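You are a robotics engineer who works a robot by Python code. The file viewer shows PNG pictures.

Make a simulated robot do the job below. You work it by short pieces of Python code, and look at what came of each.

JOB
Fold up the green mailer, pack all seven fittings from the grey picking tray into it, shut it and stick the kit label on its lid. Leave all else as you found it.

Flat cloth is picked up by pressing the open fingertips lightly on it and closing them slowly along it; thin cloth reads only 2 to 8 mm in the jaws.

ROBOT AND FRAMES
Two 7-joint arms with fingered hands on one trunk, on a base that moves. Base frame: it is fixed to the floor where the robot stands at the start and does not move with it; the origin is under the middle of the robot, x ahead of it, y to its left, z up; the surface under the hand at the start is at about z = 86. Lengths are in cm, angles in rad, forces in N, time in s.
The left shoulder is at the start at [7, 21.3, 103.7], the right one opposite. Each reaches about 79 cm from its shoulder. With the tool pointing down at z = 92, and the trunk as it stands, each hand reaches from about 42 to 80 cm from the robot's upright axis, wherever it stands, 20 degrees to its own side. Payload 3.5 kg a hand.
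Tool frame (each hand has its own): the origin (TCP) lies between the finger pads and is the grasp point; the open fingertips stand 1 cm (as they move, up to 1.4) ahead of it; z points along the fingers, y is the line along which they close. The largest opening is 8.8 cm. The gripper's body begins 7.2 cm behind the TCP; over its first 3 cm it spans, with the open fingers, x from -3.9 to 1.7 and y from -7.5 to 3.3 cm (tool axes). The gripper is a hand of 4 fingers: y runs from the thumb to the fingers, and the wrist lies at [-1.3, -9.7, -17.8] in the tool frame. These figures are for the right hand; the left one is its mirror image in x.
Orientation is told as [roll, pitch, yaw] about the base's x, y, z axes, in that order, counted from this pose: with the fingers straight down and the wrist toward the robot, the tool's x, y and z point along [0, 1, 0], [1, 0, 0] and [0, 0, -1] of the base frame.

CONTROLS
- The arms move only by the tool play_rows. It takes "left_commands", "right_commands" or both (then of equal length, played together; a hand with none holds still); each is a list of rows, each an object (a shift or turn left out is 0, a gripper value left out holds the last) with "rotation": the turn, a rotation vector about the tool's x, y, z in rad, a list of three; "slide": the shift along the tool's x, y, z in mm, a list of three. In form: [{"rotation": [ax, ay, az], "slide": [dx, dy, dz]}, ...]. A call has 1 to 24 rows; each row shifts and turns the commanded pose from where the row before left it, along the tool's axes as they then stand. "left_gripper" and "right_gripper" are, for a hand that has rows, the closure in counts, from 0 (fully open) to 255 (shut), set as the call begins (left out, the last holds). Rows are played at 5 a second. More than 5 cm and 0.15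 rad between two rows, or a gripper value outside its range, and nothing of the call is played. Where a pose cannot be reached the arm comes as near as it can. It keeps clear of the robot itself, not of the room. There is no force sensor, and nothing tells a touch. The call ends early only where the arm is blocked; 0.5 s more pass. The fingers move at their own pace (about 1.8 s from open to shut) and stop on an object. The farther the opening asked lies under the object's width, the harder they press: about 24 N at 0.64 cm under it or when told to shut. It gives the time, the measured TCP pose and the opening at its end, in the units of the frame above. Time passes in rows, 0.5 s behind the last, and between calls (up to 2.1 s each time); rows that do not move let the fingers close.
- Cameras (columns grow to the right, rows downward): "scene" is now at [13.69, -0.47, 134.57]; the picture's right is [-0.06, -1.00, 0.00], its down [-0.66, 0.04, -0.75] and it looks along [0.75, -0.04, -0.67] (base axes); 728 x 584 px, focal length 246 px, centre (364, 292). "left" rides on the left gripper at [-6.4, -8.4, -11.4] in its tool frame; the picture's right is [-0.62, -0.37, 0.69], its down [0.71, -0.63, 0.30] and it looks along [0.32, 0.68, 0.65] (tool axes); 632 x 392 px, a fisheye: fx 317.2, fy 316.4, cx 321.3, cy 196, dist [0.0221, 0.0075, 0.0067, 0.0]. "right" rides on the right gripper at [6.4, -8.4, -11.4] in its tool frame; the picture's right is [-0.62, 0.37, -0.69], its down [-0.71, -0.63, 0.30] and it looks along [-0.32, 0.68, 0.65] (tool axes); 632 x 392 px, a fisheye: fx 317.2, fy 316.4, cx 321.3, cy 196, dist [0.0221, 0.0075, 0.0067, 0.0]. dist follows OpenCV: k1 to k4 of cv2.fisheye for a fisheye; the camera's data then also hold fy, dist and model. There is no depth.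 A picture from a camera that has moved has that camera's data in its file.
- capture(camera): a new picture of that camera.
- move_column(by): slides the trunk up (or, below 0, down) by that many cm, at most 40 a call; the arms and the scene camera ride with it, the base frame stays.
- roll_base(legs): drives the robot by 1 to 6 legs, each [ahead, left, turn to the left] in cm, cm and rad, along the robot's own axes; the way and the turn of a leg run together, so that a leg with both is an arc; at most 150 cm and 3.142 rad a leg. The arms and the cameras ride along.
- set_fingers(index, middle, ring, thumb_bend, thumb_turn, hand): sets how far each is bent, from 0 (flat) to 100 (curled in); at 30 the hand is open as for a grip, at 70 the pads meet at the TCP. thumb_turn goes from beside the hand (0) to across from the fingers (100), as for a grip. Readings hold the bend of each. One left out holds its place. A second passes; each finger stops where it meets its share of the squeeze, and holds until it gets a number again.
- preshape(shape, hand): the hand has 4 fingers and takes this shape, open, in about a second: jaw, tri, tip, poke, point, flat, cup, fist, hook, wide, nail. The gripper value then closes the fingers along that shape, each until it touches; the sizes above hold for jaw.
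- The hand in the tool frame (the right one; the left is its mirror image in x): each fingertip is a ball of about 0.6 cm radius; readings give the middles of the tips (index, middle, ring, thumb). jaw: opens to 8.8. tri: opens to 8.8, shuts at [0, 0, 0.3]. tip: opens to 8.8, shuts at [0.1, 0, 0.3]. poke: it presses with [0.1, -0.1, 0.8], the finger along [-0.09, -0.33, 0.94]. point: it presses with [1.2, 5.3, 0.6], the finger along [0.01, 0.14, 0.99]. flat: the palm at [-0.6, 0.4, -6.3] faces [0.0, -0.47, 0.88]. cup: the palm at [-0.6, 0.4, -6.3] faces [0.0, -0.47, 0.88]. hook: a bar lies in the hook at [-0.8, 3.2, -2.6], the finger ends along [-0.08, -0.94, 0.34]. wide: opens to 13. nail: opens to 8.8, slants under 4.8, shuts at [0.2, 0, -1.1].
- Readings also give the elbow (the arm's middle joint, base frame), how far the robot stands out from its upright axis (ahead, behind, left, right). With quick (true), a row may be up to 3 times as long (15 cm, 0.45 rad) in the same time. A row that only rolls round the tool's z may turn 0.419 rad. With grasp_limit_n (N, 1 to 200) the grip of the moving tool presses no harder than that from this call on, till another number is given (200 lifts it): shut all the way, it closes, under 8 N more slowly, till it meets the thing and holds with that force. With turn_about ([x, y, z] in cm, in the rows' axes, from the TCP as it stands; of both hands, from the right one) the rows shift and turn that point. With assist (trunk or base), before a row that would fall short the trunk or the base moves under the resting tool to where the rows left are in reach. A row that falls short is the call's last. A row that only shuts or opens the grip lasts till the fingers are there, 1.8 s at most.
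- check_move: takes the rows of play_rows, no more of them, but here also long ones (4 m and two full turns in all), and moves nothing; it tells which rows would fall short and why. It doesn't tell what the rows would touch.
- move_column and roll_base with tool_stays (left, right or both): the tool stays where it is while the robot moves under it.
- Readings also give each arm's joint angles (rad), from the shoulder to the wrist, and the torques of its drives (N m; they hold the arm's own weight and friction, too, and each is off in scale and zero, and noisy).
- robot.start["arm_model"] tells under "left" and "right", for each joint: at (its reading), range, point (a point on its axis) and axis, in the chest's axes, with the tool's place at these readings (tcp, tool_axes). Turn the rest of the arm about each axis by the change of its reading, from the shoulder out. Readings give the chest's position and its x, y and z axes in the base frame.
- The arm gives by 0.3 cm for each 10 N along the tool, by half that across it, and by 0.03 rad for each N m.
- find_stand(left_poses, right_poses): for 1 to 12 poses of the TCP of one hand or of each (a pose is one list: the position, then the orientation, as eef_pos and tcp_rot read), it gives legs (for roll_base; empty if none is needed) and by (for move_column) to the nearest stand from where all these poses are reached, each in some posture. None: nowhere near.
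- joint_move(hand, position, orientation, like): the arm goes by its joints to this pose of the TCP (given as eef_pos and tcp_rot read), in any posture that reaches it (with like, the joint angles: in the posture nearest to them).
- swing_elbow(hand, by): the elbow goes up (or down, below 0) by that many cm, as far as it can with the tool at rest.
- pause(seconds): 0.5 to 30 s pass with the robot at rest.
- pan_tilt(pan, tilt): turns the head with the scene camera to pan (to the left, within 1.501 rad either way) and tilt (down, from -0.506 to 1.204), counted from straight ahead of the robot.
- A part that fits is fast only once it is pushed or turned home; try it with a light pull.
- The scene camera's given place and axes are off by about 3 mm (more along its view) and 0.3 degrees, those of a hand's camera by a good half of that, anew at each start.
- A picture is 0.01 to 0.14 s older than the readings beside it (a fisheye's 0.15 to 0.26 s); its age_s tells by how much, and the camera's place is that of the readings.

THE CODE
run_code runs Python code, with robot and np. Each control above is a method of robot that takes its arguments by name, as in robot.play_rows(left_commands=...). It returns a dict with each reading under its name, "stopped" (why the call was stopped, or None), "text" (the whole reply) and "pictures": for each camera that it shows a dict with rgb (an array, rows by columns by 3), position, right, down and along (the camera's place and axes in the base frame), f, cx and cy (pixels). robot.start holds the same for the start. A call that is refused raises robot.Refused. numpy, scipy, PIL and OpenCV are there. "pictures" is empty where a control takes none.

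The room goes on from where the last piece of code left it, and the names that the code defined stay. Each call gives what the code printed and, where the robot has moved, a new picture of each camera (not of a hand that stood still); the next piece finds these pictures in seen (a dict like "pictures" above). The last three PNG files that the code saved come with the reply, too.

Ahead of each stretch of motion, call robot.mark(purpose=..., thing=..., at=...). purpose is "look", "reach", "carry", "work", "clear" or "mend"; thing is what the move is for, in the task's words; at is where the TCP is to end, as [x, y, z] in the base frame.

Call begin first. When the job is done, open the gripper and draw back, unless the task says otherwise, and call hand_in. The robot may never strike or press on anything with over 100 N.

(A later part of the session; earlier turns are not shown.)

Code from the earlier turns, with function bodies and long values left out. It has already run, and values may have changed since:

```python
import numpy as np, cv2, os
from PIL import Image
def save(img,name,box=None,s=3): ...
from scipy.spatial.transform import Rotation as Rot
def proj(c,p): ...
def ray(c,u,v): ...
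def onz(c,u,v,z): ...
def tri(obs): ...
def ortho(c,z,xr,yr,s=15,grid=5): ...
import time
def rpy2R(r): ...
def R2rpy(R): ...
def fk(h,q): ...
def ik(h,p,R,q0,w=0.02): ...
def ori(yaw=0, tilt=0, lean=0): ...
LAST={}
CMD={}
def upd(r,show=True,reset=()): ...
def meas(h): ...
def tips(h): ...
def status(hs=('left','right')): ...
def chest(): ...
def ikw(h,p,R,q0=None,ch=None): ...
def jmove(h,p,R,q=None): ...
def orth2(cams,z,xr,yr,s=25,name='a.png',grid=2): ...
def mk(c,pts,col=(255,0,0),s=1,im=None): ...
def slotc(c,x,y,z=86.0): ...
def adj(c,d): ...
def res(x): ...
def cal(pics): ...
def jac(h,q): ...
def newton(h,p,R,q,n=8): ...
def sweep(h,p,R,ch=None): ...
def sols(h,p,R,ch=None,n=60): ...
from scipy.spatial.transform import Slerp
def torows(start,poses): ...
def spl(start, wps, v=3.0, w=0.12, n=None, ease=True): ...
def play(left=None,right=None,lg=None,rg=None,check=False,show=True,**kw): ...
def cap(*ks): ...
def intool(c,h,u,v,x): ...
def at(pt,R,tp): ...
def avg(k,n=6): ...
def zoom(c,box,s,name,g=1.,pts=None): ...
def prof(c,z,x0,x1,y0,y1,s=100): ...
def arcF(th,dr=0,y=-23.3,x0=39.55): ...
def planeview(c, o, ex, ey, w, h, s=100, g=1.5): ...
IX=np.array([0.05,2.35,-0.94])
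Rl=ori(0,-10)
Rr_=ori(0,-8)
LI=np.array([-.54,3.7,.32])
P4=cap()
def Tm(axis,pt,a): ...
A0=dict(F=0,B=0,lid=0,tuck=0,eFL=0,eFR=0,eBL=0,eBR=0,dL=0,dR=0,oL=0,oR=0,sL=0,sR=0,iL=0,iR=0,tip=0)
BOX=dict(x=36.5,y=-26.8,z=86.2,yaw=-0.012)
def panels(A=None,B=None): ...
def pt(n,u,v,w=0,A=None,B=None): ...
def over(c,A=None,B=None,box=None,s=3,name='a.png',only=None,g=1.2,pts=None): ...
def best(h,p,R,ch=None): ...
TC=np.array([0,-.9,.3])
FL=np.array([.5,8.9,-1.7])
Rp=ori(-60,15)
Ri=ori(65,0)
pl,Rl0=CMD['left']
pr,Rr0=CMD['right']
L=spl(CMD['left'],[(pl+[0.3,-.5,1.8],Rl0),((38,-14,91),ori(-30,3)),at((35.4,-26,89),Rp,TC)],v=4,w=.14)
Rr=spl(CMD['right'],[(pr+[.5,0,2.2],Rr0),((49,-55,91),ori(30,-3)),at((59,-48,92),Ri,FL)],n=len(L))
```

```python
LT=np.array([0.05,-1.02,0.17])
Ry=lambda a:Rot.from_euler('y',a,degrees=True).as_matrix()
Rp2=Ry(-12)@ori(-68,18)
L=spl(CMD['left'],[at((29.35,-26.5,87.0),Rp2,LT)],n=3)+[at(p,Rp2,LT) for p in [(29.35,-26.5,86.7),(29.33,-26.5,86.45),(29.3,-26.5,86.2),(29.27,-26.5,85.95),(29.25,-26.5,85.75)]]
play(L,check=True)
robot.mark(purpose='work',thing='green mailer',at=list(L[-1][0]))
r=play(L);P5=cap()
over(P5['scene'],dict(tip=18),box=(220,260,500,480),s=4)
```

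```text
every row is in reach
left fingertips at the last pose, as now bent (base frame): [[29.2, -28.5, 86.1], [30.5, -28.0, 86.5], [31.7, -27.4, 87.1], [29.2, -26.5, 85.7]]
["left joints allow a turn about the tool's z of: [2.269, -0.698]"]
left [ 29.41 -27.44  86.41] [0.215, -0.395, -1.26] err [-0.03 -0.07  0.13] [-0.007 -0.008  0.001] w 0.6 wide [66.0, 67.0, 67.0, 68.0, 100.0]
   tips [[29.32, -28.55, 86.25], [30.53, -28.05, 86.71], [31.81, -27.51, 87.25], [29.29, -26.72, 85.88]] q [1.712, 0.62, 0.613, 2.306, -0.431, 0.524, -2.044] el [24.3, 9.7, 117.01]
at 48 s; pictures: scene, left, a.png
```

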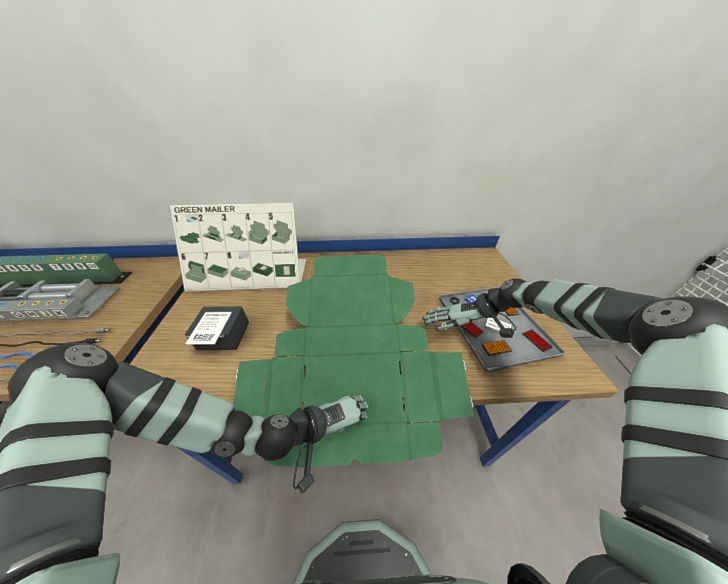

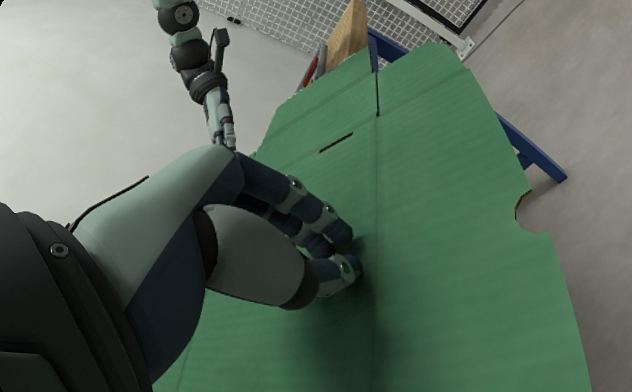

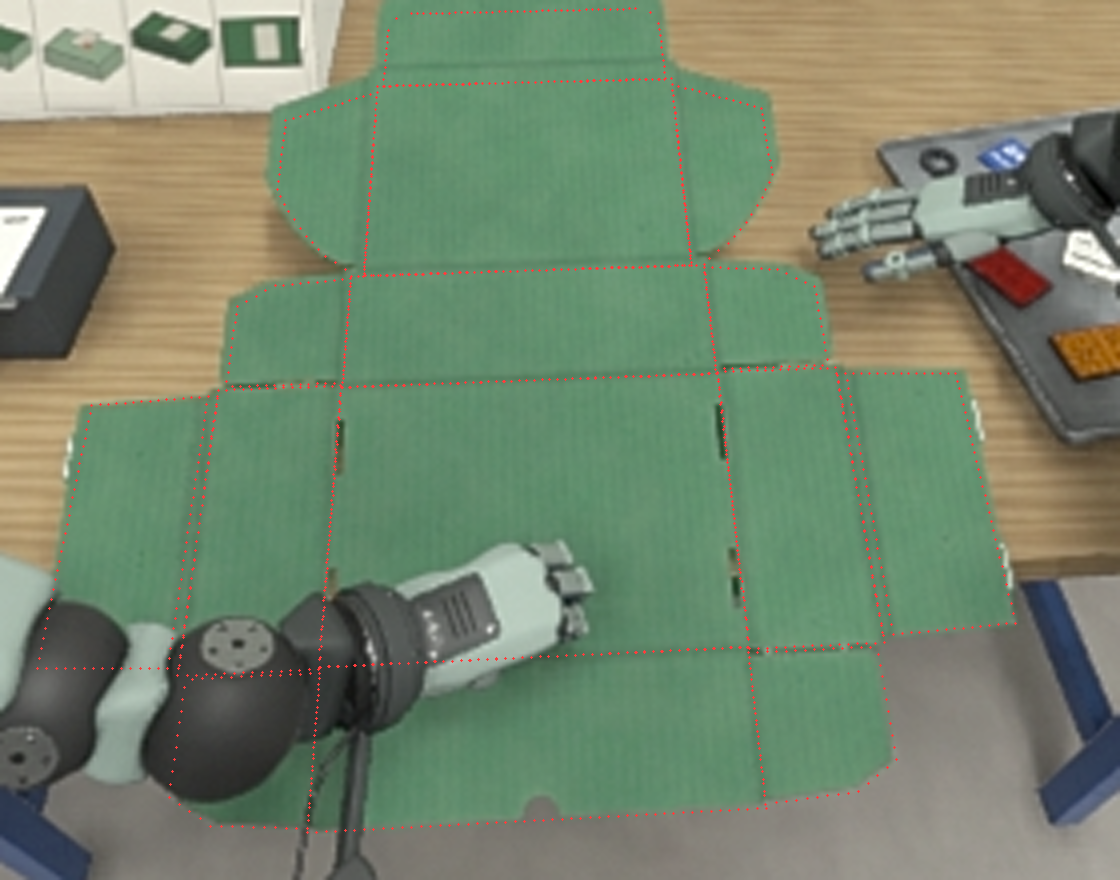

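```python
MCP=np.array([[1.0,2.1,-6.7],[-0.85,2.3,-6.8],[-2.7,2.0,-6.9]]);TB=np.array([0.3,-2.6,-7.8])
def handS(h,ft=None):
    ft=np.array(LAST[h+'_fingertips'] if ft is None else ft,float).copy()
    if h=='left': ft[:,0]*=-1
    Sp=[]
    for i,n in enumerate(('index','middle','ring')):
        a,b=MCP[i],ft[i];L=np.linalg.norm(b-a);Lf=(7.5,8.2,7.6)[i]
        d=(b-a)/L;nn=np.array([0,d[2],-d[1]]);nn/=np.linalg.norm(nn);bul=min(2.7,np.sqrt(max(0,Lf**2-L**2))*.45)
        for t in np.linspace(0,1,9): Sp.append((n+('_tip' if t==1 else ''),a+(b-a)*t+nn*bul*4*t*(1-t),.9-.3*t))
    a,b=TB,ft[3];L=np.linalg.norm(b-a);d=(b-a)/L;nn=np.array([0,-d[2],d[1]]);nn/=np.linalg.norm(nn)+1e-9;bul=min(2,np.sqrt(max(0,8.5**2-L**2))*.4)
    for t in np.linspace(0,1,9): Sp.append(('thumb'+('_tip' if t==1 else ''),a+(b-a)*t+nn*bul*4*t**1.5*(1-t**1.5),np.interp(t,[0,.3,.5,.85,1],[1.6,1.6,1.,.85,.65])))
    for x in (.2,-2.2):
        for y,z in ((1.0,-7.6),(-1,-8.6),(-2.8,-9.8)): Sp.append(('palm',np.array([x,y,z]),1.8))
    Sp+=[('flange',np.array([-1.3,-5.5,-12.3]),3.6),('wrist',np.array([-1.3,-7.6,-15.]),3.6),('wrist',np.array([-1.3,-9.7,-17.8]),4.2),('cam',np.array([6.7,-9,-12]),1.8),('cam',np.array([4,-8.5,-13.5]),1.)]
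    C=np.array([s[1] for s in Sp])
    if h=='left': C[:,0]*=-1
    return [s[0] for s in Sp],C,np.array([s[2] for s in Sp])
def drawhand(im,c,h,box,s,pose=None,ft=None):
    n,C,r=handS(h,ft);p,R=pose or meas(h);W=p+C@R.T
    for w,rr in zip(W,r):
        u=(proj(c,w)+.5-box[:2])*s;u2=(proj(c,w+rr*c['right'])+.5-box[:2])*s
        cv2.circle(im,(int(u[0]),int(u[1])),int(np.linalg.norm(u2-u)),(255,255,0),1)
    return im
def clear(h,pose,A=None,B=None,ft=None,top=4,skip=()):
    # nearest (gap, hand part, panel, side) pairs; side + is the inner (printed up) face
    n,C,r=handS(h,ft);p,R=pose;W=p+C@R.T;out={}
    for k,(T,Pn) in panels(A,B).items():
        if k in skip: continue
        Ti=np.linalg.inv(T);l=W@Ti[:3,:3].T+Ti[:3,3];poly=(Pn@Ti[:3,:3].T+Ti[:3,3])[:,:2].astype(np.float32)
        for i in range(len(W)):
            e=max(0,-cv2.pointPolygonTest(poly,(float(l[i,0]),float(l[i,1])),True));g=np.hypot(e,abs(l[i,2]+.08)-.08)-r[i]
            key=(n[i],k)
            if key not in out or g<out[key][0]: out[key]=(round(float(g),1),n[i],k,'+' if l[i,2]>0 else '-')
    m=W[:,0]+r>32
    if m.any(): i=np.argmin(np.where(m,W[:,2]-r,999));out['t']=(round(float(W[i,2]-r[i]-86.05),1),n[i],'table','')
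    return ' '.join('%s/%s%s:%.1f'%(a,b,s_,g) for g,a,b,s_ in sorted(out.values())[:top])
box=(220,240,560,510);im=over(P5['scene'],dict(tip=20),box=box,s=4,name=None)
for h in ('left','right'): drawhand(im,P5['scene'],h,box,4)
Image.fromarray(im).save('a.png')
FT=np.array([4.19,4.38,-3.86])
def backpose(th,tip=0,r=12.5,v=-10.8,yaw=85,tilt=28,off=.8):
    A=dict(B=th,tip=tip);return at(pt('lid',8.2+r,v,-off,A),ori(yaw,tilt),FT),A
for th,tip,yaw,tilt in [(0,20,82,28),(35,0,82,28),(60,0,85,20),(90,0,90,10),(115,0,90,5),(135,0,90,0)]:
    ps,A=backpose(th,tip,yaw=yaw,tilt=tilt);print(th,ps[0].round(1),clear('right',ps,A,top=6),best('right',*ps))
```

```text
0 [ 59.6 -40.5  88.5] palm/dR-:-1.7 index/dR-:-0.7 index/lid-:-0.4 thumb/dR-:-0.4 middle/dR-:-0.2 thumb/lid-:-0.1 1.4 m0.16 q[ 1.3  0.2  1.2  0.2  0.  -1.3 -1.8] el[ 28. -53. 108.]
35 [ 59.1 -40.4  87.2] palm/dR-:-0.8 index/dR-:0.1 thumb/dR-:0.1 thumb/lid-:0.1 thumb_tip/lid-:0.2 index/lid-:0.5 1.3 m0.16 q[ 1.3  0.2  1.2  0.2  0.  -1.3 -1.8] el[ 28. -53. 107.]
60 [ 55.4 -40.9  91.5] palm/dR-:0.5 thumb_tip/lid-:0.5 thumb/dR-:0.6 thumb/lid-:0.6 thumb_tip/dR-:1.0 index/dR-:1.3 0.0 m0.60 q[ 1.6  0.4  0.9  0.6 -0.3 -1.2 -1.5] el[ 27. -58. 113.]
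90 [ 49.6 -41.4  94.1] thumb_tip/lid-:0.8 thumb/dR-:1.0 thumb/lid-:1.0 thumb_tip/dR-:1.2 palm/dR-:2.9 index/dR-:3.0 0.0 m0.82 q[ 1.9  0.4  0.4  1.1 -0.5 -0.9 -1.4] el[ 26. -60. 123.]
115 [ 44.2 -41.7  93.6] thumb_tip/lid-:0.8 thumb/dR-:1.2 thumb/lid-:1.2 thumb_tip/dR-:1.3 index_tip/lid-:2.4 index/lid-:2.6 0.0 m0.83 q[ 2.1  0.5  0.4  1.5 -0.2 -0.8 -1.6] el[ 23. -62. 128.]
135 [ 40.5 -42.   91.7] thumb_tip/lid-:0.7 index_tip/lid-:1.1 thumb/lid-:1.1 thumb/dR-:1.2 thumb_tip/dR-:1.2 index_tip/B-:1.4 0.0 m0.80 q[ 2.2  0.6  0.5  1.7  0.1 -0.6 -1.8] el[ 22. -63. 128.]
at 48 s; pictures: a.png
```

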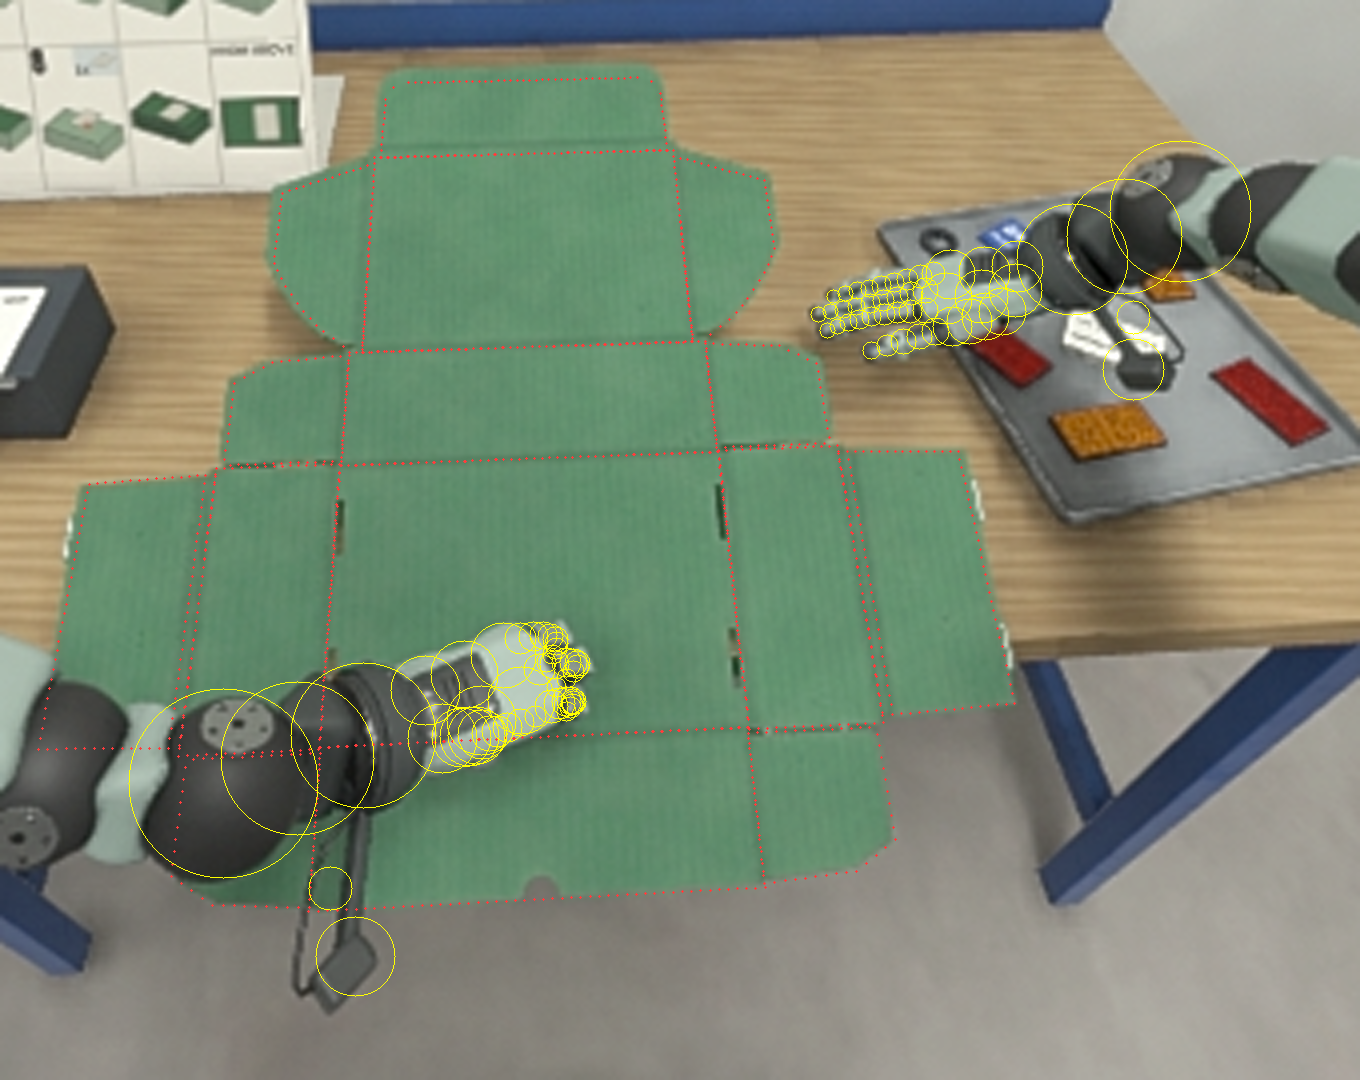

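```python
print(LAST['right_fingertips'],LAST['right_bend'])
FT=np.array(LAST['right_fingertips'][3])
def backpose(th,tip=0,r=11.5,v=-11,yaw=85,tilt=28,off=.8,lean=0):
    A=dict(B=th,tip=tip);return at(pt('lid',8.2+r,v,-off,A),ori(yaw,tilt,lean),FT),A
for th,tip,yaw,tilt,off in [(0,21,72,30,2.2),(0,21,65,30,2.2),(36,0,72,28,.8),(60,0,80,18,.8),(90,0,88,10,.8),(115,0,90,5,.8),(135,0,90,5,.8),(150,0,90,10,.8)]:
    ps,A=backpose(th,tip,yaw=yaw,tilt=tilt,off=off);print(th,ps[0].round(1),clear('right',ps,A,top=7),best('right',*ps))
    n,C,r=handS('right');print('    cam',(ps[0]+ps[1]@C[-2]).round(1),'thumbbase',(ps[0]+ps[1]@TB).round(1))
for th in (120,135,150):
  for p,R in [at((38,-28,86.85),ori(-55,28),LT),at((36,-28,86.85),ori(-45,30),LT)]:
    print(th,clear('left',(p,R),dict(B=th),skip=('base',)),best('left',p,R))
```

```text
[[0.92, 7.96, -2.13], [-0.85, 8.9, -1.66], [-2.77, 8.21, -2.02], [3.41, 4.79, -4.06]] [1.0, 0.0, 1.0, 70.0, 0.0]
0 [ 57.8 -41.1  86.8] palm/dR-:-0.3 index/dR-:0.7 thumb/dR-:1.0 middle/dR-:1.1 index/lid-:1.3 thumb/lid-:1.3 thumb_tip/lid-:1.4 0.0 m0.52 q[ 1.3  0.4  1.1  0.6 -0.2 -1.  -1.6] el[ 26. -58. 108.]
    cam [ 47.2 -52.2  92.7] thumbbase [ 55.6 -46.9  92.3]
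0 [ 57.4 -41.4  86.8] palm/dR-:-0.6 index/dR-:0.5 thumb/dR-:0.8 middle/dR-:0.9 index/lid-:1.3 thumb/lid-:1.3 thumb_tip/lid-:1.4 0.0 m0.76 q[ 1.4  0.5  0.8  0.8 -0.5 -0.7 -1.3] el[ 26. -61. 110.]
    cam [ 45.5 -51.1  92.7] thumbbase [ 54.5 -46.8  92.3]
36 [ 56.9 -41.3  86.5] palm/dR-:-1.3 thumb/dR-:-0.5 index/dR-:-0.4 thumb/lid-:0.0 thumb_tip/lid-:-0.0 thumb_tip/dR-:0.3 middle/dR-:0.5 0.0 m0.62 q[ 1.4  0.5  1.   0.7 -0.4 -0.9 -1.5] el[ 26. -60. 109.]
    cam [ 46.3 -52.1  92.8] thumbbase [ 54.7 -46.9  92.1]
60 [ 53.8 -41.8  90.4] palm/dR-:-0.6 thumb/dR-:-0.3 thumb/lid-:0.0 thumb_tip/lid-:-0.0 thumb_tip/dR-:0.3 index/dR-:0.5 index/lid-:1.3 0.0 m0.86 q[ 1.7  0.5  0.6  0.9 -0.5 -0.9 -1.3] el[ 27. -61. 116.]
    cam [ 45.1 -52.7  99. ] thumbbase [ 52.7 -46.6  97. ]
90 [ 48.6 -42.   92.9] thumb_tip/lid-:-0.0 thumb/dR-:0.2 thumb/lid-:0.2 thumb_tip/dR-:0.3 palm/dR-:1.9 index/dR-:2.1 index/lid-:2.3 0.0 m0.84 q[ 2.   0.4  0.4  1.2 -0.5 -0.9 -1.4] el[ 25. -60. 124.]
    cam [ 41.6 -52.7 103.1] thumbbase [ 48.2 -45.9 100.1]
115 [ 43.8 -42.3  92.5] thumb_tip/lid-:-0.0 thumb/dR-:0.3 thumb_tip/dR-:0.3 thumb/lid-:0.4 index_tip/lid-:1.6 index/lid-:1.8 index_tip/B-:1.8 0.0 m0.85 q[ 2.1  0.5  0.4  1.5 -0.2 -0.8 -1.6] el[ 23. -62. 127.]
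    cam [ 37.1 -52.3 103.7] thumbbase [ 43.5 -45.5 100. ]
135 [ 40.4 -42.2  90.4] thumb_tip/lid-:-0.0 thumb_tip/dR-:0.3 thumb/dR-:0.4 thumb/lid-:0.4 index_tip/lid-:0.6 index_tip/B-:0.8 index/lid-:1.0 0.0 m0.82 q[ 2.1  0.5  0.3  1.7 -0.2 -0.6 -1.7] el[ 23. -63. 128.]
    cam [ 33.7 -52.2 101.6] thumbbase [ 40.1 -45.5  98. ]
150 [ 38.4 -41.8  87.8] thumb_tip/lid-:-0.0 index_tip/lid-:0.1 thumb/dR-:0.3 thumb/lid-:0.3 thumb_tip/dR-:0.3 index_tip/B-:0.5 index/lid-:0.6 0.0 m0.80 q[ 2.1  0.5  0.2  1.7 -0.5 -0.6 -1.6] el[ 24. -62. 126.]
    cam [ 31.7 -52.7  98.1] thumbbase [ 38.1 -45.7  95. ]
120 palm/lid+:-0.8 ring/lid+:-0.8 ring/B+:-0.6 middle/lid+:0.1 0.0 m0.49 q[ 1.8  0.5  0.6  2.  -0.5  0.4 -1.6] el[ 26.   6. 119.]
120 thumb_tip/table:0.2 ring/lid+:1.2 ring/B+:1.4 palm/lid+:1.6 0.0 m0.36 q[ 1.7  0.5  0.6  2.2 -0.6  0.7 -1.7] el[ 26.   6. 116.]
135 flange/lid+:-2.3 wrist/dL+:-2.3 wrist/lid+:-2.1 palm/lid-:-1.8 0.0 m0.49 q[ 1.8  0.5  0.6  2.  -0.5  0.4 -1.6] el[ 26.   6. 119.]
135 palm/lid+:-1.6 middle/lid+:-0.8 ring/lid-:-0.7 ring/B+:-0.5 0.0 m0.36 q[ 1.7  0.5  0.6  2.2 -0.6  0.7 -1.7] el[ 26.   6. 116.]
150 thumb/lid+:-1.4 flange/lid-:-1.2 wrist/dL-:-1.1 wrist/lid-:-1.0 0.0 m0.49 q[ 1.8  0.5  0.6  2.  -0.5  0.4 -1.6] el[ 26.   6. 119.]
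150 wrist/lid-:-3.9 wrist/dL-:-3.7 flange/lid-:-3.3 wrist/tuck-:-3.2 0.0 m0.36 q[ 1.7  0.5  0.6  2.2 -0.6  0.7 -1.7] el[ 26.   6. 116.]
at 48 s; pictures: none, as the robot has not moved
```

```python
ps,A=backpose(0,21,yaw=73,tilt=28,off=2.7)
pre=(ps[0]+[-.5,-9.5,0],ps[1])
Rr=spl(CMD['right'],[pre,ps],v=3,w=.13)
ps2,_=backpose(0,21,yaw=73,tilt=28,off=1.7)
Rr+=spl(ps,[ps2],n=2,ease=False)
for x in Rr: print(x[0].round(1),clear('right',x,A,top=3))
play(right=Rr,check=True)
```

```text
[ 51.6 -55.8  89.4] thumb_tip/eBR+:2.9 thumb/eBR+:3.8 index/eBR-:4.1
[ 53.5 -55.1  88.4] thumb_tip/eBR-:3.3 thumb/eBR-:4.0 index_tip/dR-:4.1
[ 55.4 -53.9  87.4] index/dR-:3.6 index_tip/dR-:3.8 middle/dR-:4.0
[ 56.8 -52.3  86.7] index/dR-:3.2 index_tip/dR-:3.6 middle/dR-:3.8
[ 57.5 -50.5  86.5] index/dR-:2.5 index_tip/dR-:3.2 middle/dR-:3.2
[ 57.7 -48.4  86.5] index/dR-:1.8 thumb_tip/dR-:2.2 middle/dR-:2.6
[ 57.9 -45.9  86.5] index/dR-:1.3 thumb/dR-:1.8 middle/dR-:1.9
[ 57.9 -43.6  86.5] palm/dR-:0.4 index/dR-:1.1 middle/dR-:1.6
[ 58.  -41.3  86.5] palm/dR-:0.1 index/dR-:1.1 thumb/dR-:1.3
[ 57.8 -41.3  86.9] palm/dR-:-0.4 index/dR-:0.6 thumb/dR-:0.8
[ 57.6 -41.3  87.4] palm/dR-:-0.9 index/dR-:0.1 thumb/dR-:0.4
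right hand would fall short: row 4, 5 (row 4: the arm is stretched; short by 0.3 cm and 0.017 rad; another posture of the arm reaches the last pose; with assist the robot looks for a place from which the rows are in reach)
right fingertips at the last pose, as now bent (base frame): [[58.4, -35.1, 93.0], [60.5, -34.7, 93.0], [62.1, -36.0, 93.0], [55.0, -38.0, 93.2]]
at 48 s; pictures: scene
```

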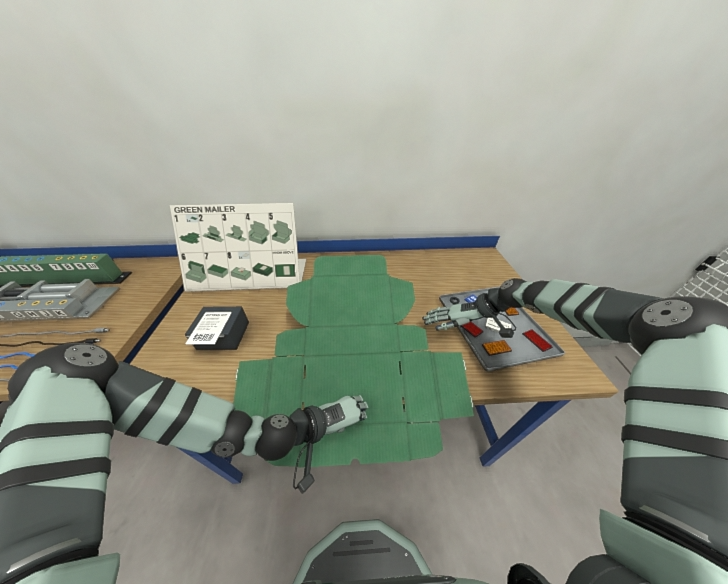

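```python
ps,A=backpose(0,21,yaw=69,tilt=26,off=2.7)
pre=(ps[0]+[-2.2,-9.,0.3],ori(63,22))
Rr=spl(CMD['right'],[pre,ps],v=3,w=.13)
ps2,_=backpose(0,21,yaw=69,tilt=26,off=2.0)
Rr+=[ps2]
for x in Rr: print(x[0].round(1),clear('right',x,A,top=3),'|',clear('right',x,A,top=1,skip=('dR','lid','eBR','B')))
c=robot.check_move(right_commands=torows(CMD['right'],Rr))['text'];print(c)
if 'every row' in c:
    robot.mark(purpose='reach',thing='back wall of the green mailer',at=list(Rr[-1][0]))
    play(right=Rr);P5=cap();over(P5['scene'],dict(tip=21),box=(220,240,560,510),s=3.5)
```

```text
[ 51.2 -55.4  89.3] thumb_tip/eBR+:2.3 thumb/eBR+:3.2 index/eBR-:3.7 | middle_tip/table:5.0
[ 52.8 -54.1  88.2] thumb_tip/eBR-:2.3 thumb/eBR-:2.9 index/dR-:3.7 | middle_tip/table:4.7
[ 54.3 -52.4  87.3] thumb_tip/eBR-:2.9 index/dR-:3.0 thumb/eBR-:3.1 | middle_tip/table:4.7
[ 55.5 -50.5  86.8] index/dR-:2.2 middle/dR-:2.9 thumb_tip/dR-:3.1 | cam/iR+:3.5
[ 56.4 -48.2  86.7] index/dR-:1.5 thumb_tip/dR-:1.8 thumb/dR-:2.1 | cam/iR+:2.7
[ 57.1 -45.9  86.6] index/dR-:1.0 palm/dR-:1.5 middle/dR-:1.6 | cam/iR+:2.6
[ 57.5 -43.7  86.6] palm/dR-:-0.0 index/dR-:0.8 middle/dR-:1.3 | cam/iR+:2.7
[ 57.7 -41.6  86.5] palm/dR-:-0.2 index/dR-:0.9 thumb/dR-:1.0 | cam/iR+:2.7
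[ 57.4 -41.6  87.2] palm/dR-:-0.9 index/dR-:0.2 thumb/dR-:0.4 | cam/iR+:3.0
every row is in reach
right fingertips at the last pose, as now bent (base frame): [[58.7, -35.4, 92.6], [60.8, -35.1, 92.5], [62.3, -36.5, 92.6], [55.1, -38.0, 92.9]]
["right joints allow a turn about the tool's z of: [2.618, -0.175]"]
right [ 57.42 -41.73  87.14] [0.004, -0.456, 1.204] err [ 0.01 -0.11 -0.06] [0.003 0.003 0.001] w 8.07 flat [1.0, 0.0, 1.0, 70.0, 0.0]
   tips [[58.8, -35.61, 92.56], [60.82, -35.26, 92.55], [62.34, -36.67, 92.56], [55.15, -38.17, 92.91]] q [1.456, 0.475, 0.902, 0.73, -0.379, -0.86, -1.435] el [25.65, -60.11, 110.91]
at 50 s; pictures: scene, right, a.png
```

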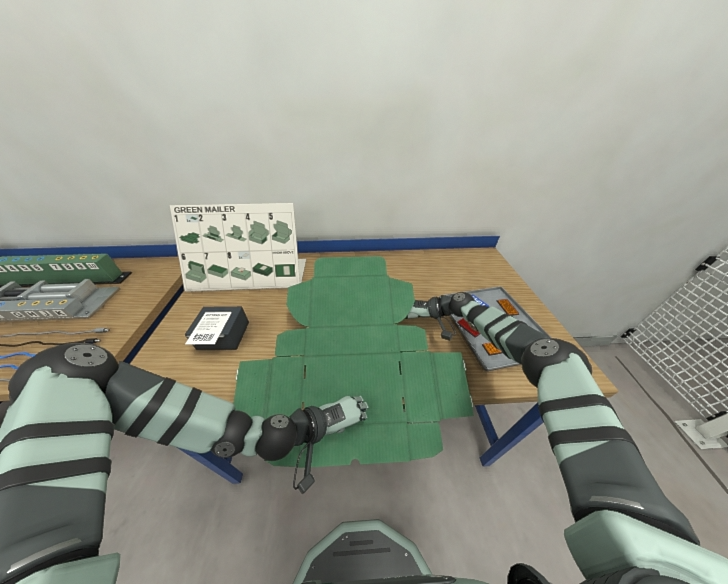

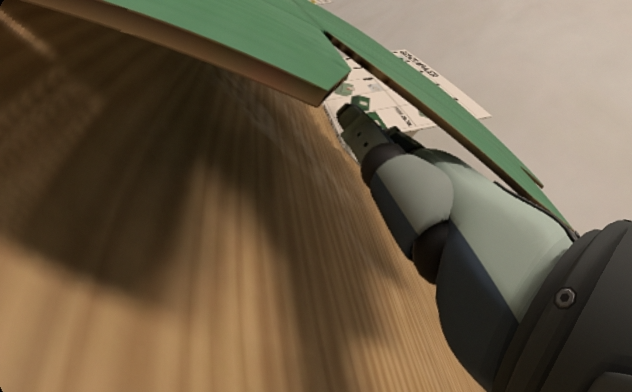

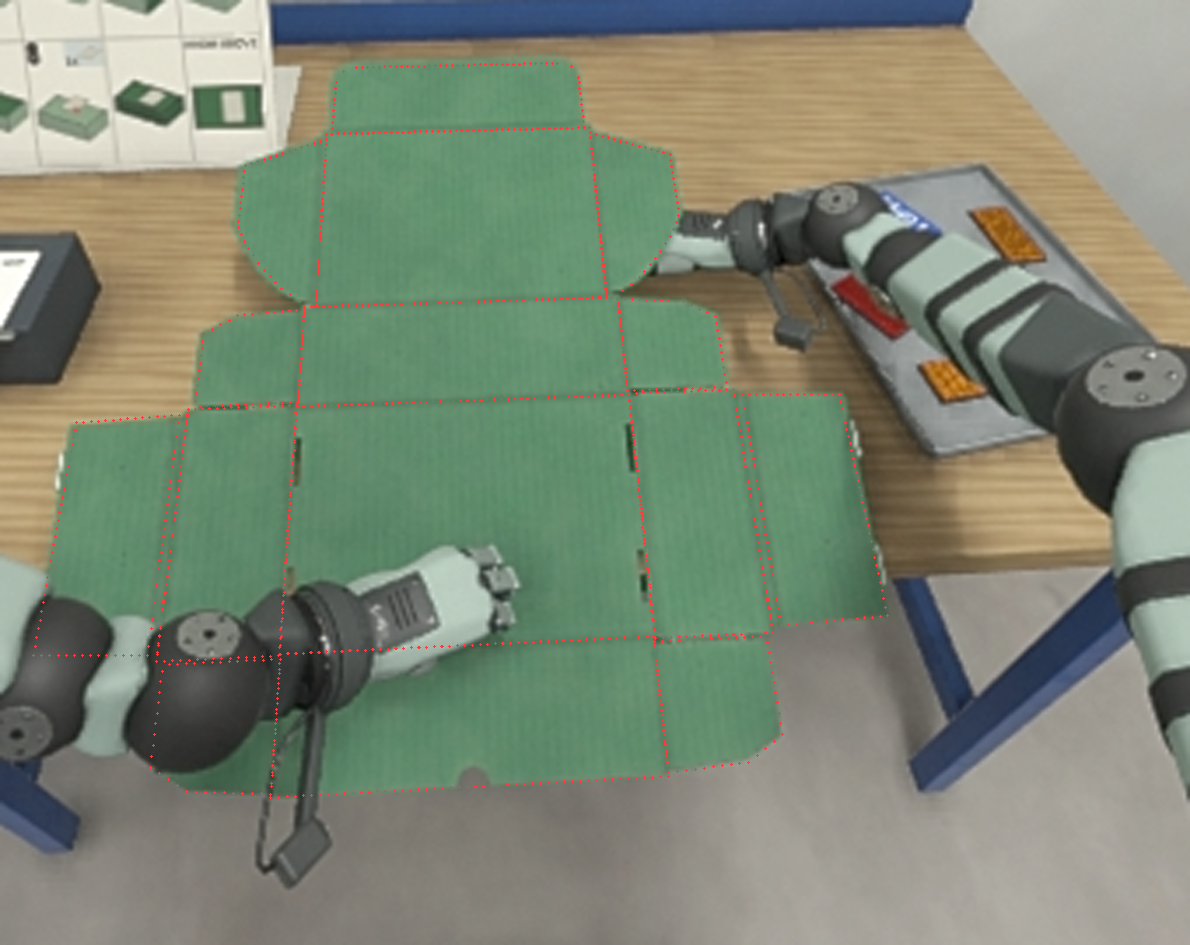

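```python
def onbase(s,g,y,off=.7):
    g=np.radians(g);return np.array([32+s*np.cos(g)-off*np.sin(g),y,86.05+s*np.sin(g)+off*np.cos(g)])
def lerpR(Ra,Rb,t): return Slerp([0,1],Rot.from_matrix([Ra,Rb]))(t).as_matrix()
Rh=ori(-45,30)
Lw=[(-1.5,19.5,-26.7,.7,.0),(0.5,19,-27,.72,.08),(2.5,19,-27.3,.72,.16),(4.3,18,-27.6,.7,.25),(5.6,15,-27.8,.6,.35),(6,11,-28,.5,.5),(6,7,-28,.4,.65),(6,3,-28,.3,.8),(6,0,-28,.25,.92),(6,0,-28,.25,1)]
L=[at(onbase(s,g,y,o),lerpR(Rp2,Rh,t),LT) for s,g,y,o,t in Lw]
cur=CMD['right'];k=backpose(40,0,yaw=72,tilt=29)[0]
Rr=[cur]*3+spl(cur,[k],n=6)
seq=[(47,74,27),(55,77,24),(63,80,20),(71,83,16),(79,86,13),(87,88,11),(94,89,10),(98,89,10)]
Rr+=[backpose(th,0,yaw=y,tilt=t)[0] for th,y,t in seq]
for x,(s,g,y,o,t) in zip(L,Lw): print(clear('left',x,dict(tip=g),top=3))
print(clear('left',L[-1],dict(B=98),skip=('base',)))
play(L,Rr,check=True)
robot.mark(purpose='work',thing='back wall of the green mailer',at=list(Rr[-1][0]))
play(L,Rr);P5=cap();over(P5['scene'],dict(B=98),box=(220,220,560,490),s=3.5)
print(LAST['right_fingertips'],LAST['right_joint torques'])
```

```text
thumb_tip/base+:-0.1 index_tip/base+:0.3 middle_tip/base+:0.3
thumb_tip/base+:-0.1 thumb_tip/table:0.1 index_tip/base+:0.3
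thumb_tip/base+:-0.1 index_tip/base+:0.3 middle_tip/base+:0.3
thumb_tip/base+:-0.1 index_tip/base+:0.3 middle_tip/base+:0.3
thumb_tip/base+:-0.2 index_tip/base+:0.2 thumb/base+:0.2
thumb_tip/base+:-0.3 thumb/base+:0.1 index_tip/base+:0.2
thumb_tip/base+:-0.5 thumb/base+:-0.1 index_tip/base+:0.2
thumb_tip/base+:-0.6 thumb/base+:-0.3 thumb_tip/table:-0.1
thumb_tip/base+:-0.6 thumb_tip/table:-0.5 thumb/base+:-0.4
thumb_tip/base+:-0.6 thumb_tip/table:-0.5 thumb/base+:-0.4
thumb_tip/table:-0.5 ring/B+:2.3 ring/lid+:2.7 middle/B+:3.0
every row is in reach
left fingertips at the last pose, as now bent (base frame): [[38.7, -29.6, 87.1], [39.7, -28.7, 87.2], [40.6, -27.6, 87.5], [37.8, -28.0, 86.2]]
right fingertips at the last pose, as now bent (base frame): [[46.2, -34.4, 96.3], [48.1, -33.5, 95.9], [50.0, -34.3, 96.2], [43.7, -37.9, 97.6]]
["left joints allow a turn about the tool's z of: [2.618, -1.92]", "right joints allow a turn about the tool's z of: [3.316, -2.618]"]
left [ 38.73 -28.65  87.71] [-0.001, -0.531, -0.788] err [ 0.2  -0.05  0.75] [-0.006 -0.005 -0.003] w 0.92 wide [66.0, 67.0, 67.0, 65.0, 100.0]
   tips [[39.05, -29.73, 87.78], [40.01, -28.75, 87.97], [41.02, -27.68, 88.23], [38.26, -28.15, 87.1]] q [1.614, 0.576, 0.763, 2.094, -0.478, 0.656, -1.693] el [24.81, 8.21, 114.32]
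right [ 47.12 -41.88  92.92] [0.002, -0.178, 1.553] err [0.02 0.08 0.05] [0.004 0.002 0.   ] w 8.07 flat [1.0, 0.0, 1.0, 33.0, 0.0]
   tips [[46.34, -34.41, 96.43], [48.12, -33.43, 96.13], [50.03, -34.21, 96.36], [43.79, -37.83, 97.77]] q [2.0, 0.504, 0.443, 1.33, -0.304, -0.866, -1.546] el [24.17, -61.82, 124.1]
[[0.92, 7.96, -2.13], [-0.85, 8.9, -1.66], [-2.77, 8.21, -2.02], [3.41, 4.79, -4.06]] [15.13, -0.9, 5.11, -1.76, -0.96, -0.51, 0.07]
at 54 s; pictures: scene, right, left, a.png
```

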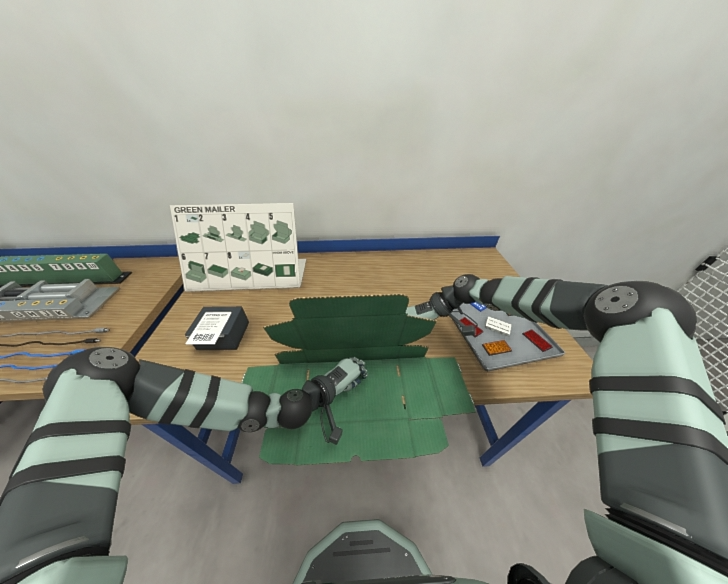

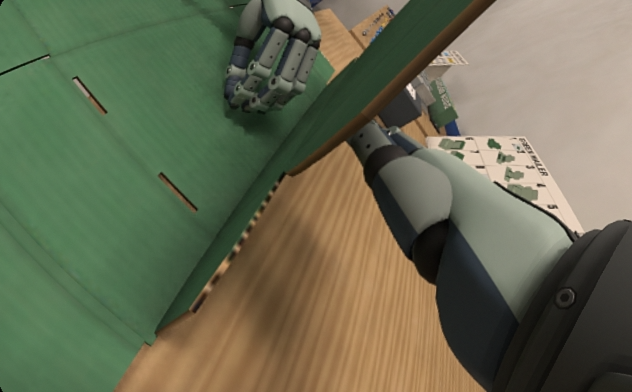

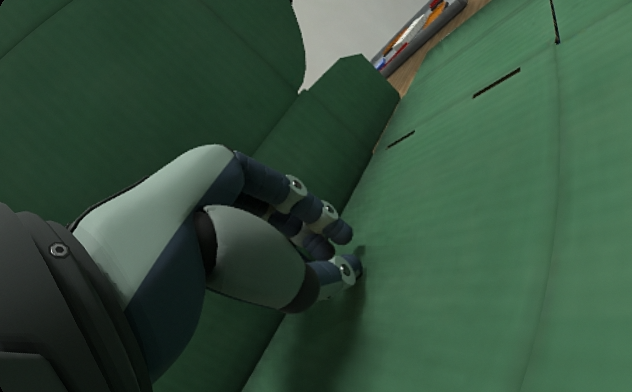

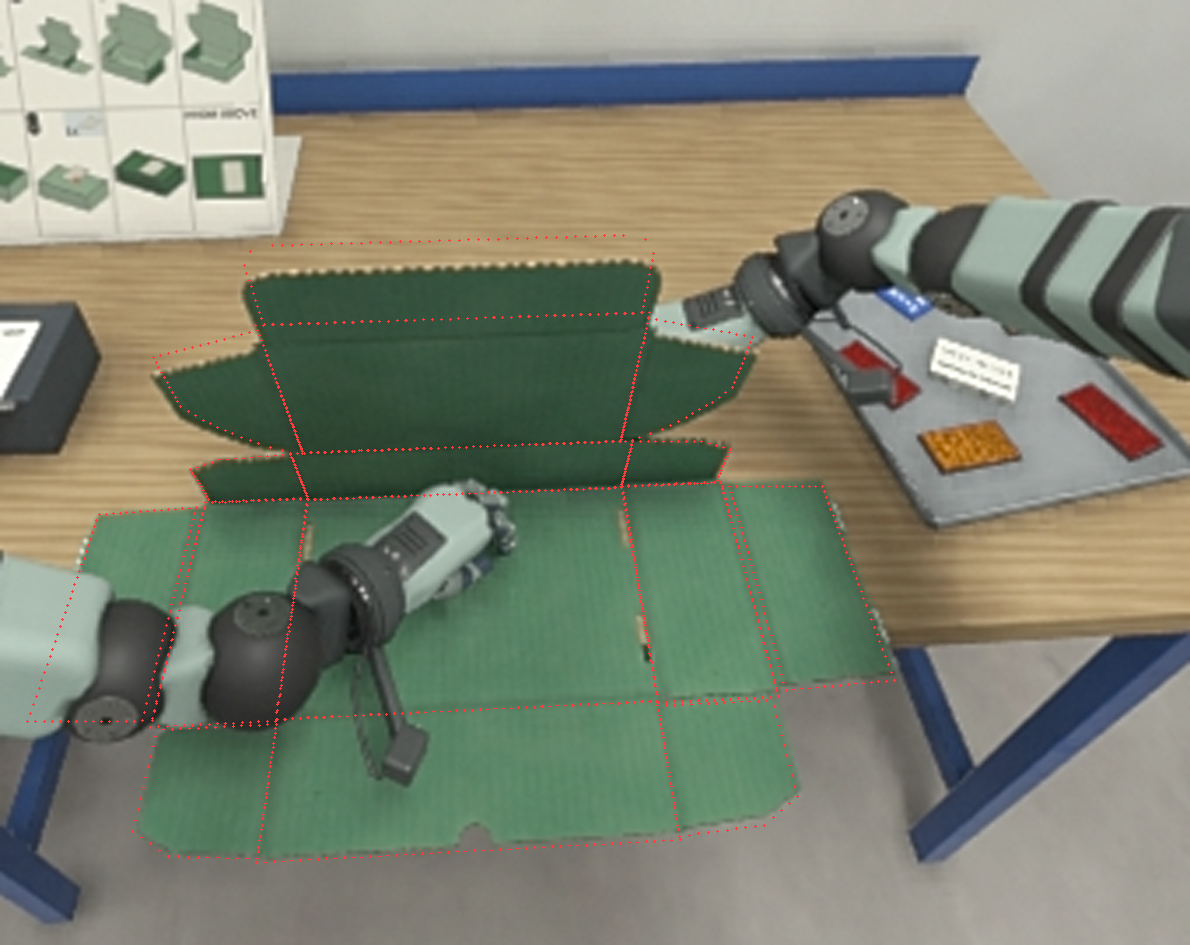

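```python
from scipy.ndimage import gaussian_filter, map_coordinates
def greenness(c):
    im=c['rgb'].astype(float)+1;r,g,b=im[...,0],im[...,1],im[...,2]
    return np.clip(((g-np.maximum(r,b))/(g+8)-.1)/.14,0,1)
def occl(c):
    # rough mask of the arms and hands in this picture
    m=np.zeros(c['rgb'].shape[:2],np.uint8);ch,Ac=chest()
    for h in ('left','right'):
        n,C,r=handS(h);p,R=meas(h);W=list(p+C@R.T);r=list(r+.25)
        pts=fk(h,LAST[h+'_joint angles'])[2]@Ac.T+ch
        for t in np.linspace(0,1,12): W+=[pts[5]+(pts[3]-pts[5])*t,pts[1]+(pts[3]-pts[1])*t];r+=[4+2*t,6.5]
        for w,rr in zip(W,r):
            d=w-c['position'];L=np.linalg.norm(d)
            if L<rr+1.5 or d@c['along']<1: continue
            e1=np.cross(d,[.3,.2,1]);e1/=np.linalg.norm(e1);e2=np.cross(d,e1)/L;a=np.linspace(0,6.283,14)[:,None]
            X=w+rr/np.sqrt(1-(rr/L)**2)*(np.cos(a)*e1+np.sin(a)*e2)
            if ((X-c['position'])@c['along']).min()<.5 and c.get('model')!='fisheye': continue
            cv2.fillPoly(m,[np.clip(proj(c,X),-3000,3000).astype(np.int32)],1)
    return m
def sil(c,A,B,s=2):
    H,W=c['rgb'].shape[:2];m=np.zeros((H*s,W*s),np.uint8)
    for n,(T,Pn) in panels(A,B).items():
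        X=np.concatenate([np.linspace(p,q,8,endpoint=False) for p,q in zip(Pn,np.roll(Pn,-1,0))])
        cv2.fillPoly(m,[(np.clip((proj(c,X)+.5)*s-.5,-4000,4000)*16).astype(np.int32)],255,cv2.LINE_8,4)
    return cv2.resize(m,(W,H),interpolation=cv2.INTER_AREA)/255.
def fit(cams,A,keys,B=None,it=4):
    B=dict(BOX if B is None else {**BOX,**B});A={**A0,**A};D=[]
    for c in cams:
        m=cv2.dilate((sil(c,A,B)>0).astype(np.uint8),np.ones((41,41)))*(1-occl(c));D.append((c,greenness(c),m,1. if c.get('model')!='fisheye' else .3))
    def unp(x):
        a,b=dict(A),dict(B)
        for k,v in zip(keys,x): (b if k in b else a)[k]=v
        return a,b
    x=np.array([B[k] if k in B else A[k] for k in keys],float);st=np.array([.008 if k=='yaw' else .15 if k in B else 1.2 for k in keys])
    for sg in (3,1.5,.8)[-it:]:
        def f(x):
            a,b=unp(x);return np.concatenate([w*gaussian_filter((sil(c,a,b)-g)*m,sg)[::2,::2].ravel() for c,g,m,w in D])
        for _ in range(4):
            r=f(x);J=np.array([(f(x+st*e)-f(x-st*e))/2 for e in np.eye(len(x))]).T;w=1/np.sqrt(1+(r/.3)**2)
            J*=w[:,None];dx=-np.linalg.solve(J.T@J+1e-3*np.eye(len(x)),J.T@(r*w));x=x+st*np.clip(dx,-4,4)
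    a,b=unp(x);print({k:round(float(v),3 if k=='yaw' else 2 if k in B else 1) for k,v in zip(keys,x)});return a,b
def show3(P,A,B=None,box=(220,220,560,490)):
    over(P['scene'],A,B,box=box,s=3.2,name='a.png')
    ims=[over(P[k],A,B,s=1.5,name=None) for k in ('left','right') if k in P]
    if ims: Image.fromarray(np.vstack(ims)).save('b.png')
t=time.time();AN,b=fit([P5['scene'],P5['left']],dict(B=98,lid=3),['x','y','yaw','B','lid','tuck','tip']);print(time.time()-t)
BOX.update(b);show3(P5,AN)
```

```text
{'x': 36.83, 'y': -26.98, 'yaw': -0.002, 'B': 99.7, 'lid': 4.9, 'tuck': -1.2, 'tip': -0.9}
2.5930652618408203
at 54 s; pictures: a.png, b.png
```

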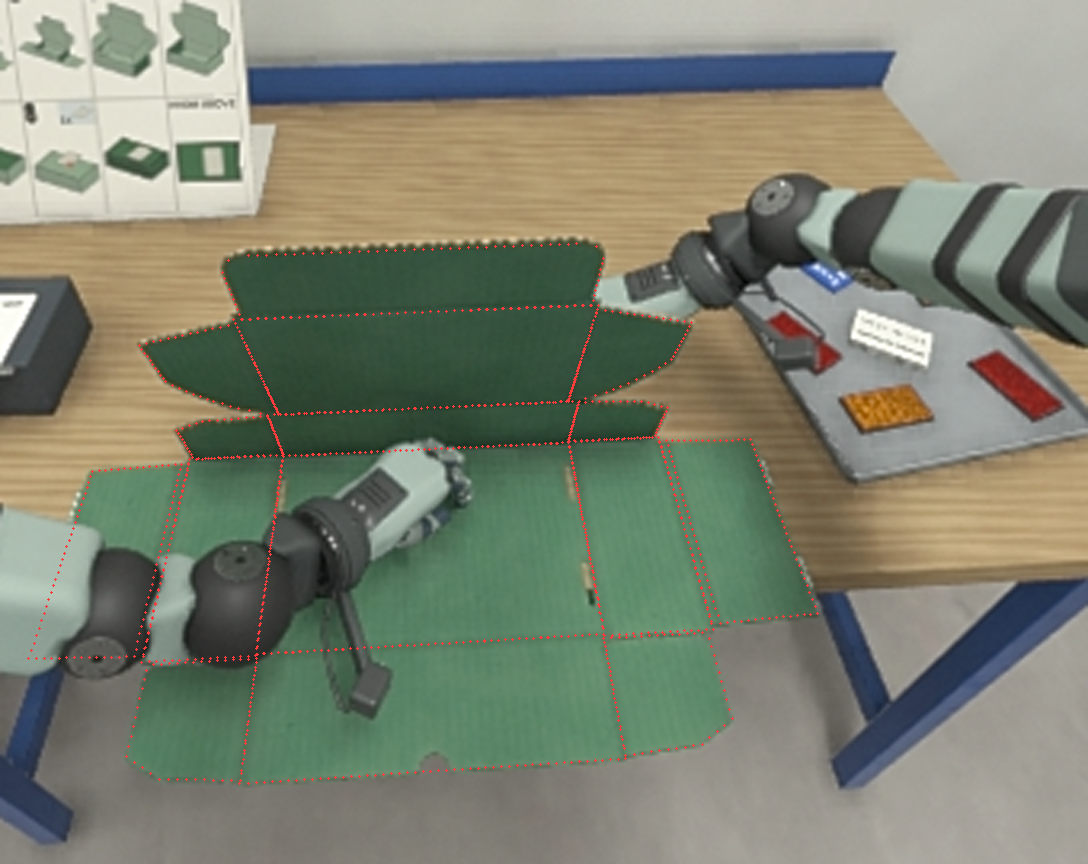

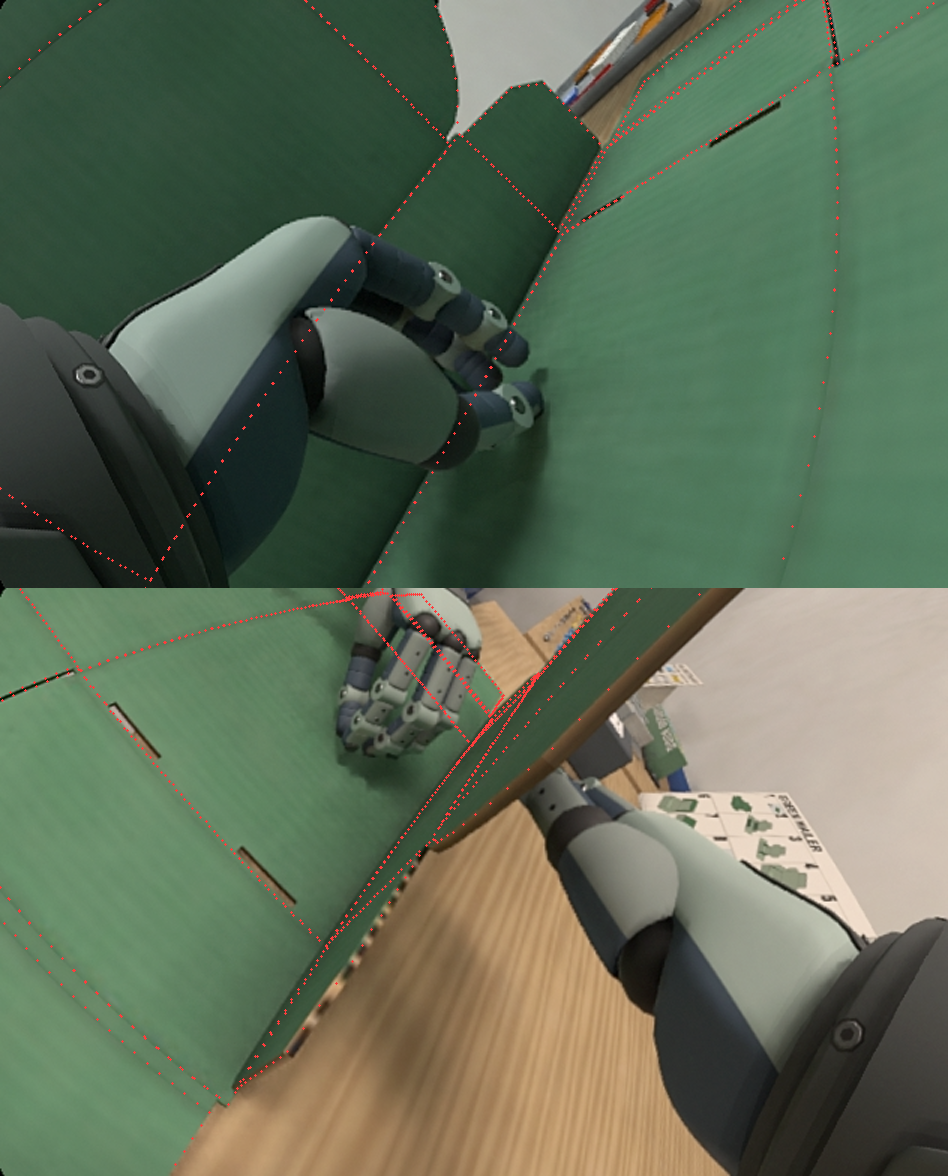

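```python
AN['tip']=0
L=spl(CMD['left'],[at((36.5,-28,86.55),ori(-42,29),LT)],n=3)
print(clear('left',L[-1],dict(B=110,lid=6),skip=('base',)))
Rr=[CMD['right']]+[backpose(th,0,yaw=89,tilt=10)[0] for th in (101,105,108,109,109,104,96,86,76,68)]
play(L,Rr,check=True)
robot.mark(purpose='work',thing='back wall of the green mailer',at=list(Rr[4][0]))
play(L,Rr);P5=cap();AN,b=fit([P5['scene'],P5['left']],dict(B=90,lid=0),['x','y','yaw','B','lid','tuck']);BOX.update(b);show3(P5,AN)
```

```text
thumb_tip/table:-0.1 ring/B+:2.7 ring/lid+:2.7 palm/lid+:3.2
every row is in reach
left fingertips at the last pose, as now bent (base frame): [[37.3, -29.6, 87.3], [38.3, -28.6, 87.4], [39.1, -27.5, 87.7], [36.4, -28.1, 86.6]]
right fingertips at the last pose, as now bent (base frame): [[52.5, -34.5, 95.1], [54.4, -33.6, 94.8], [56.3, -34.4, 95.1], [50.0, -38.0, 96.5]]
["left joints allow a turn about the tool's z of: [2.618, -1.571]", "right joints allow a turn about the tool's z of: [2.793, -0.349]"]
left [ 37.2  -28.55  87.68] [-0.004, -0.515, -0.728] err [0.13 0.03 0.49] [-0.009 -0.004  0.003] w 0.75 wide [66.0, 67.0, 67.0, 66.0, 100.0]
   tips [[37.59, -29.61, 87.74], [38.49, -28.58, 87.92], [39.44, -27.45, 88.18], [36.69, -28.01, 86.92]] q [1.595, 0.569, 0.766, 2.157, -0.508, 0.775, -1.721] el [25.04, 8.06, 114.08]
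right [ 53.4  -41.84  91.9 ] [0.0, -0.176, 1.553] err [0.01 0.24 0.17] [ 0.001 -0.    -0.   ] w 8.07 flat [1.0, 0.0, 1.0, 32.0, 0.0]
   tips [[52.61, -34.36, 95.39], [54.4, -33.38, 95.09], [56.31, -34.16, 95.33], [50.04, -37.75, 96.58]] q [1.74, 0.391, 0.621, 0.834, -0.283, -1.105, -1.517] el [26.65, -58.48, 118.13]
{'x': 35.73, 'y': -26.83, 'yaw': -0.059, 'B': 59.5, 'lid': 20.5, 'tuck': 1.8}
at 57 s; pictures: scene, right, left, a.png, b.png
```

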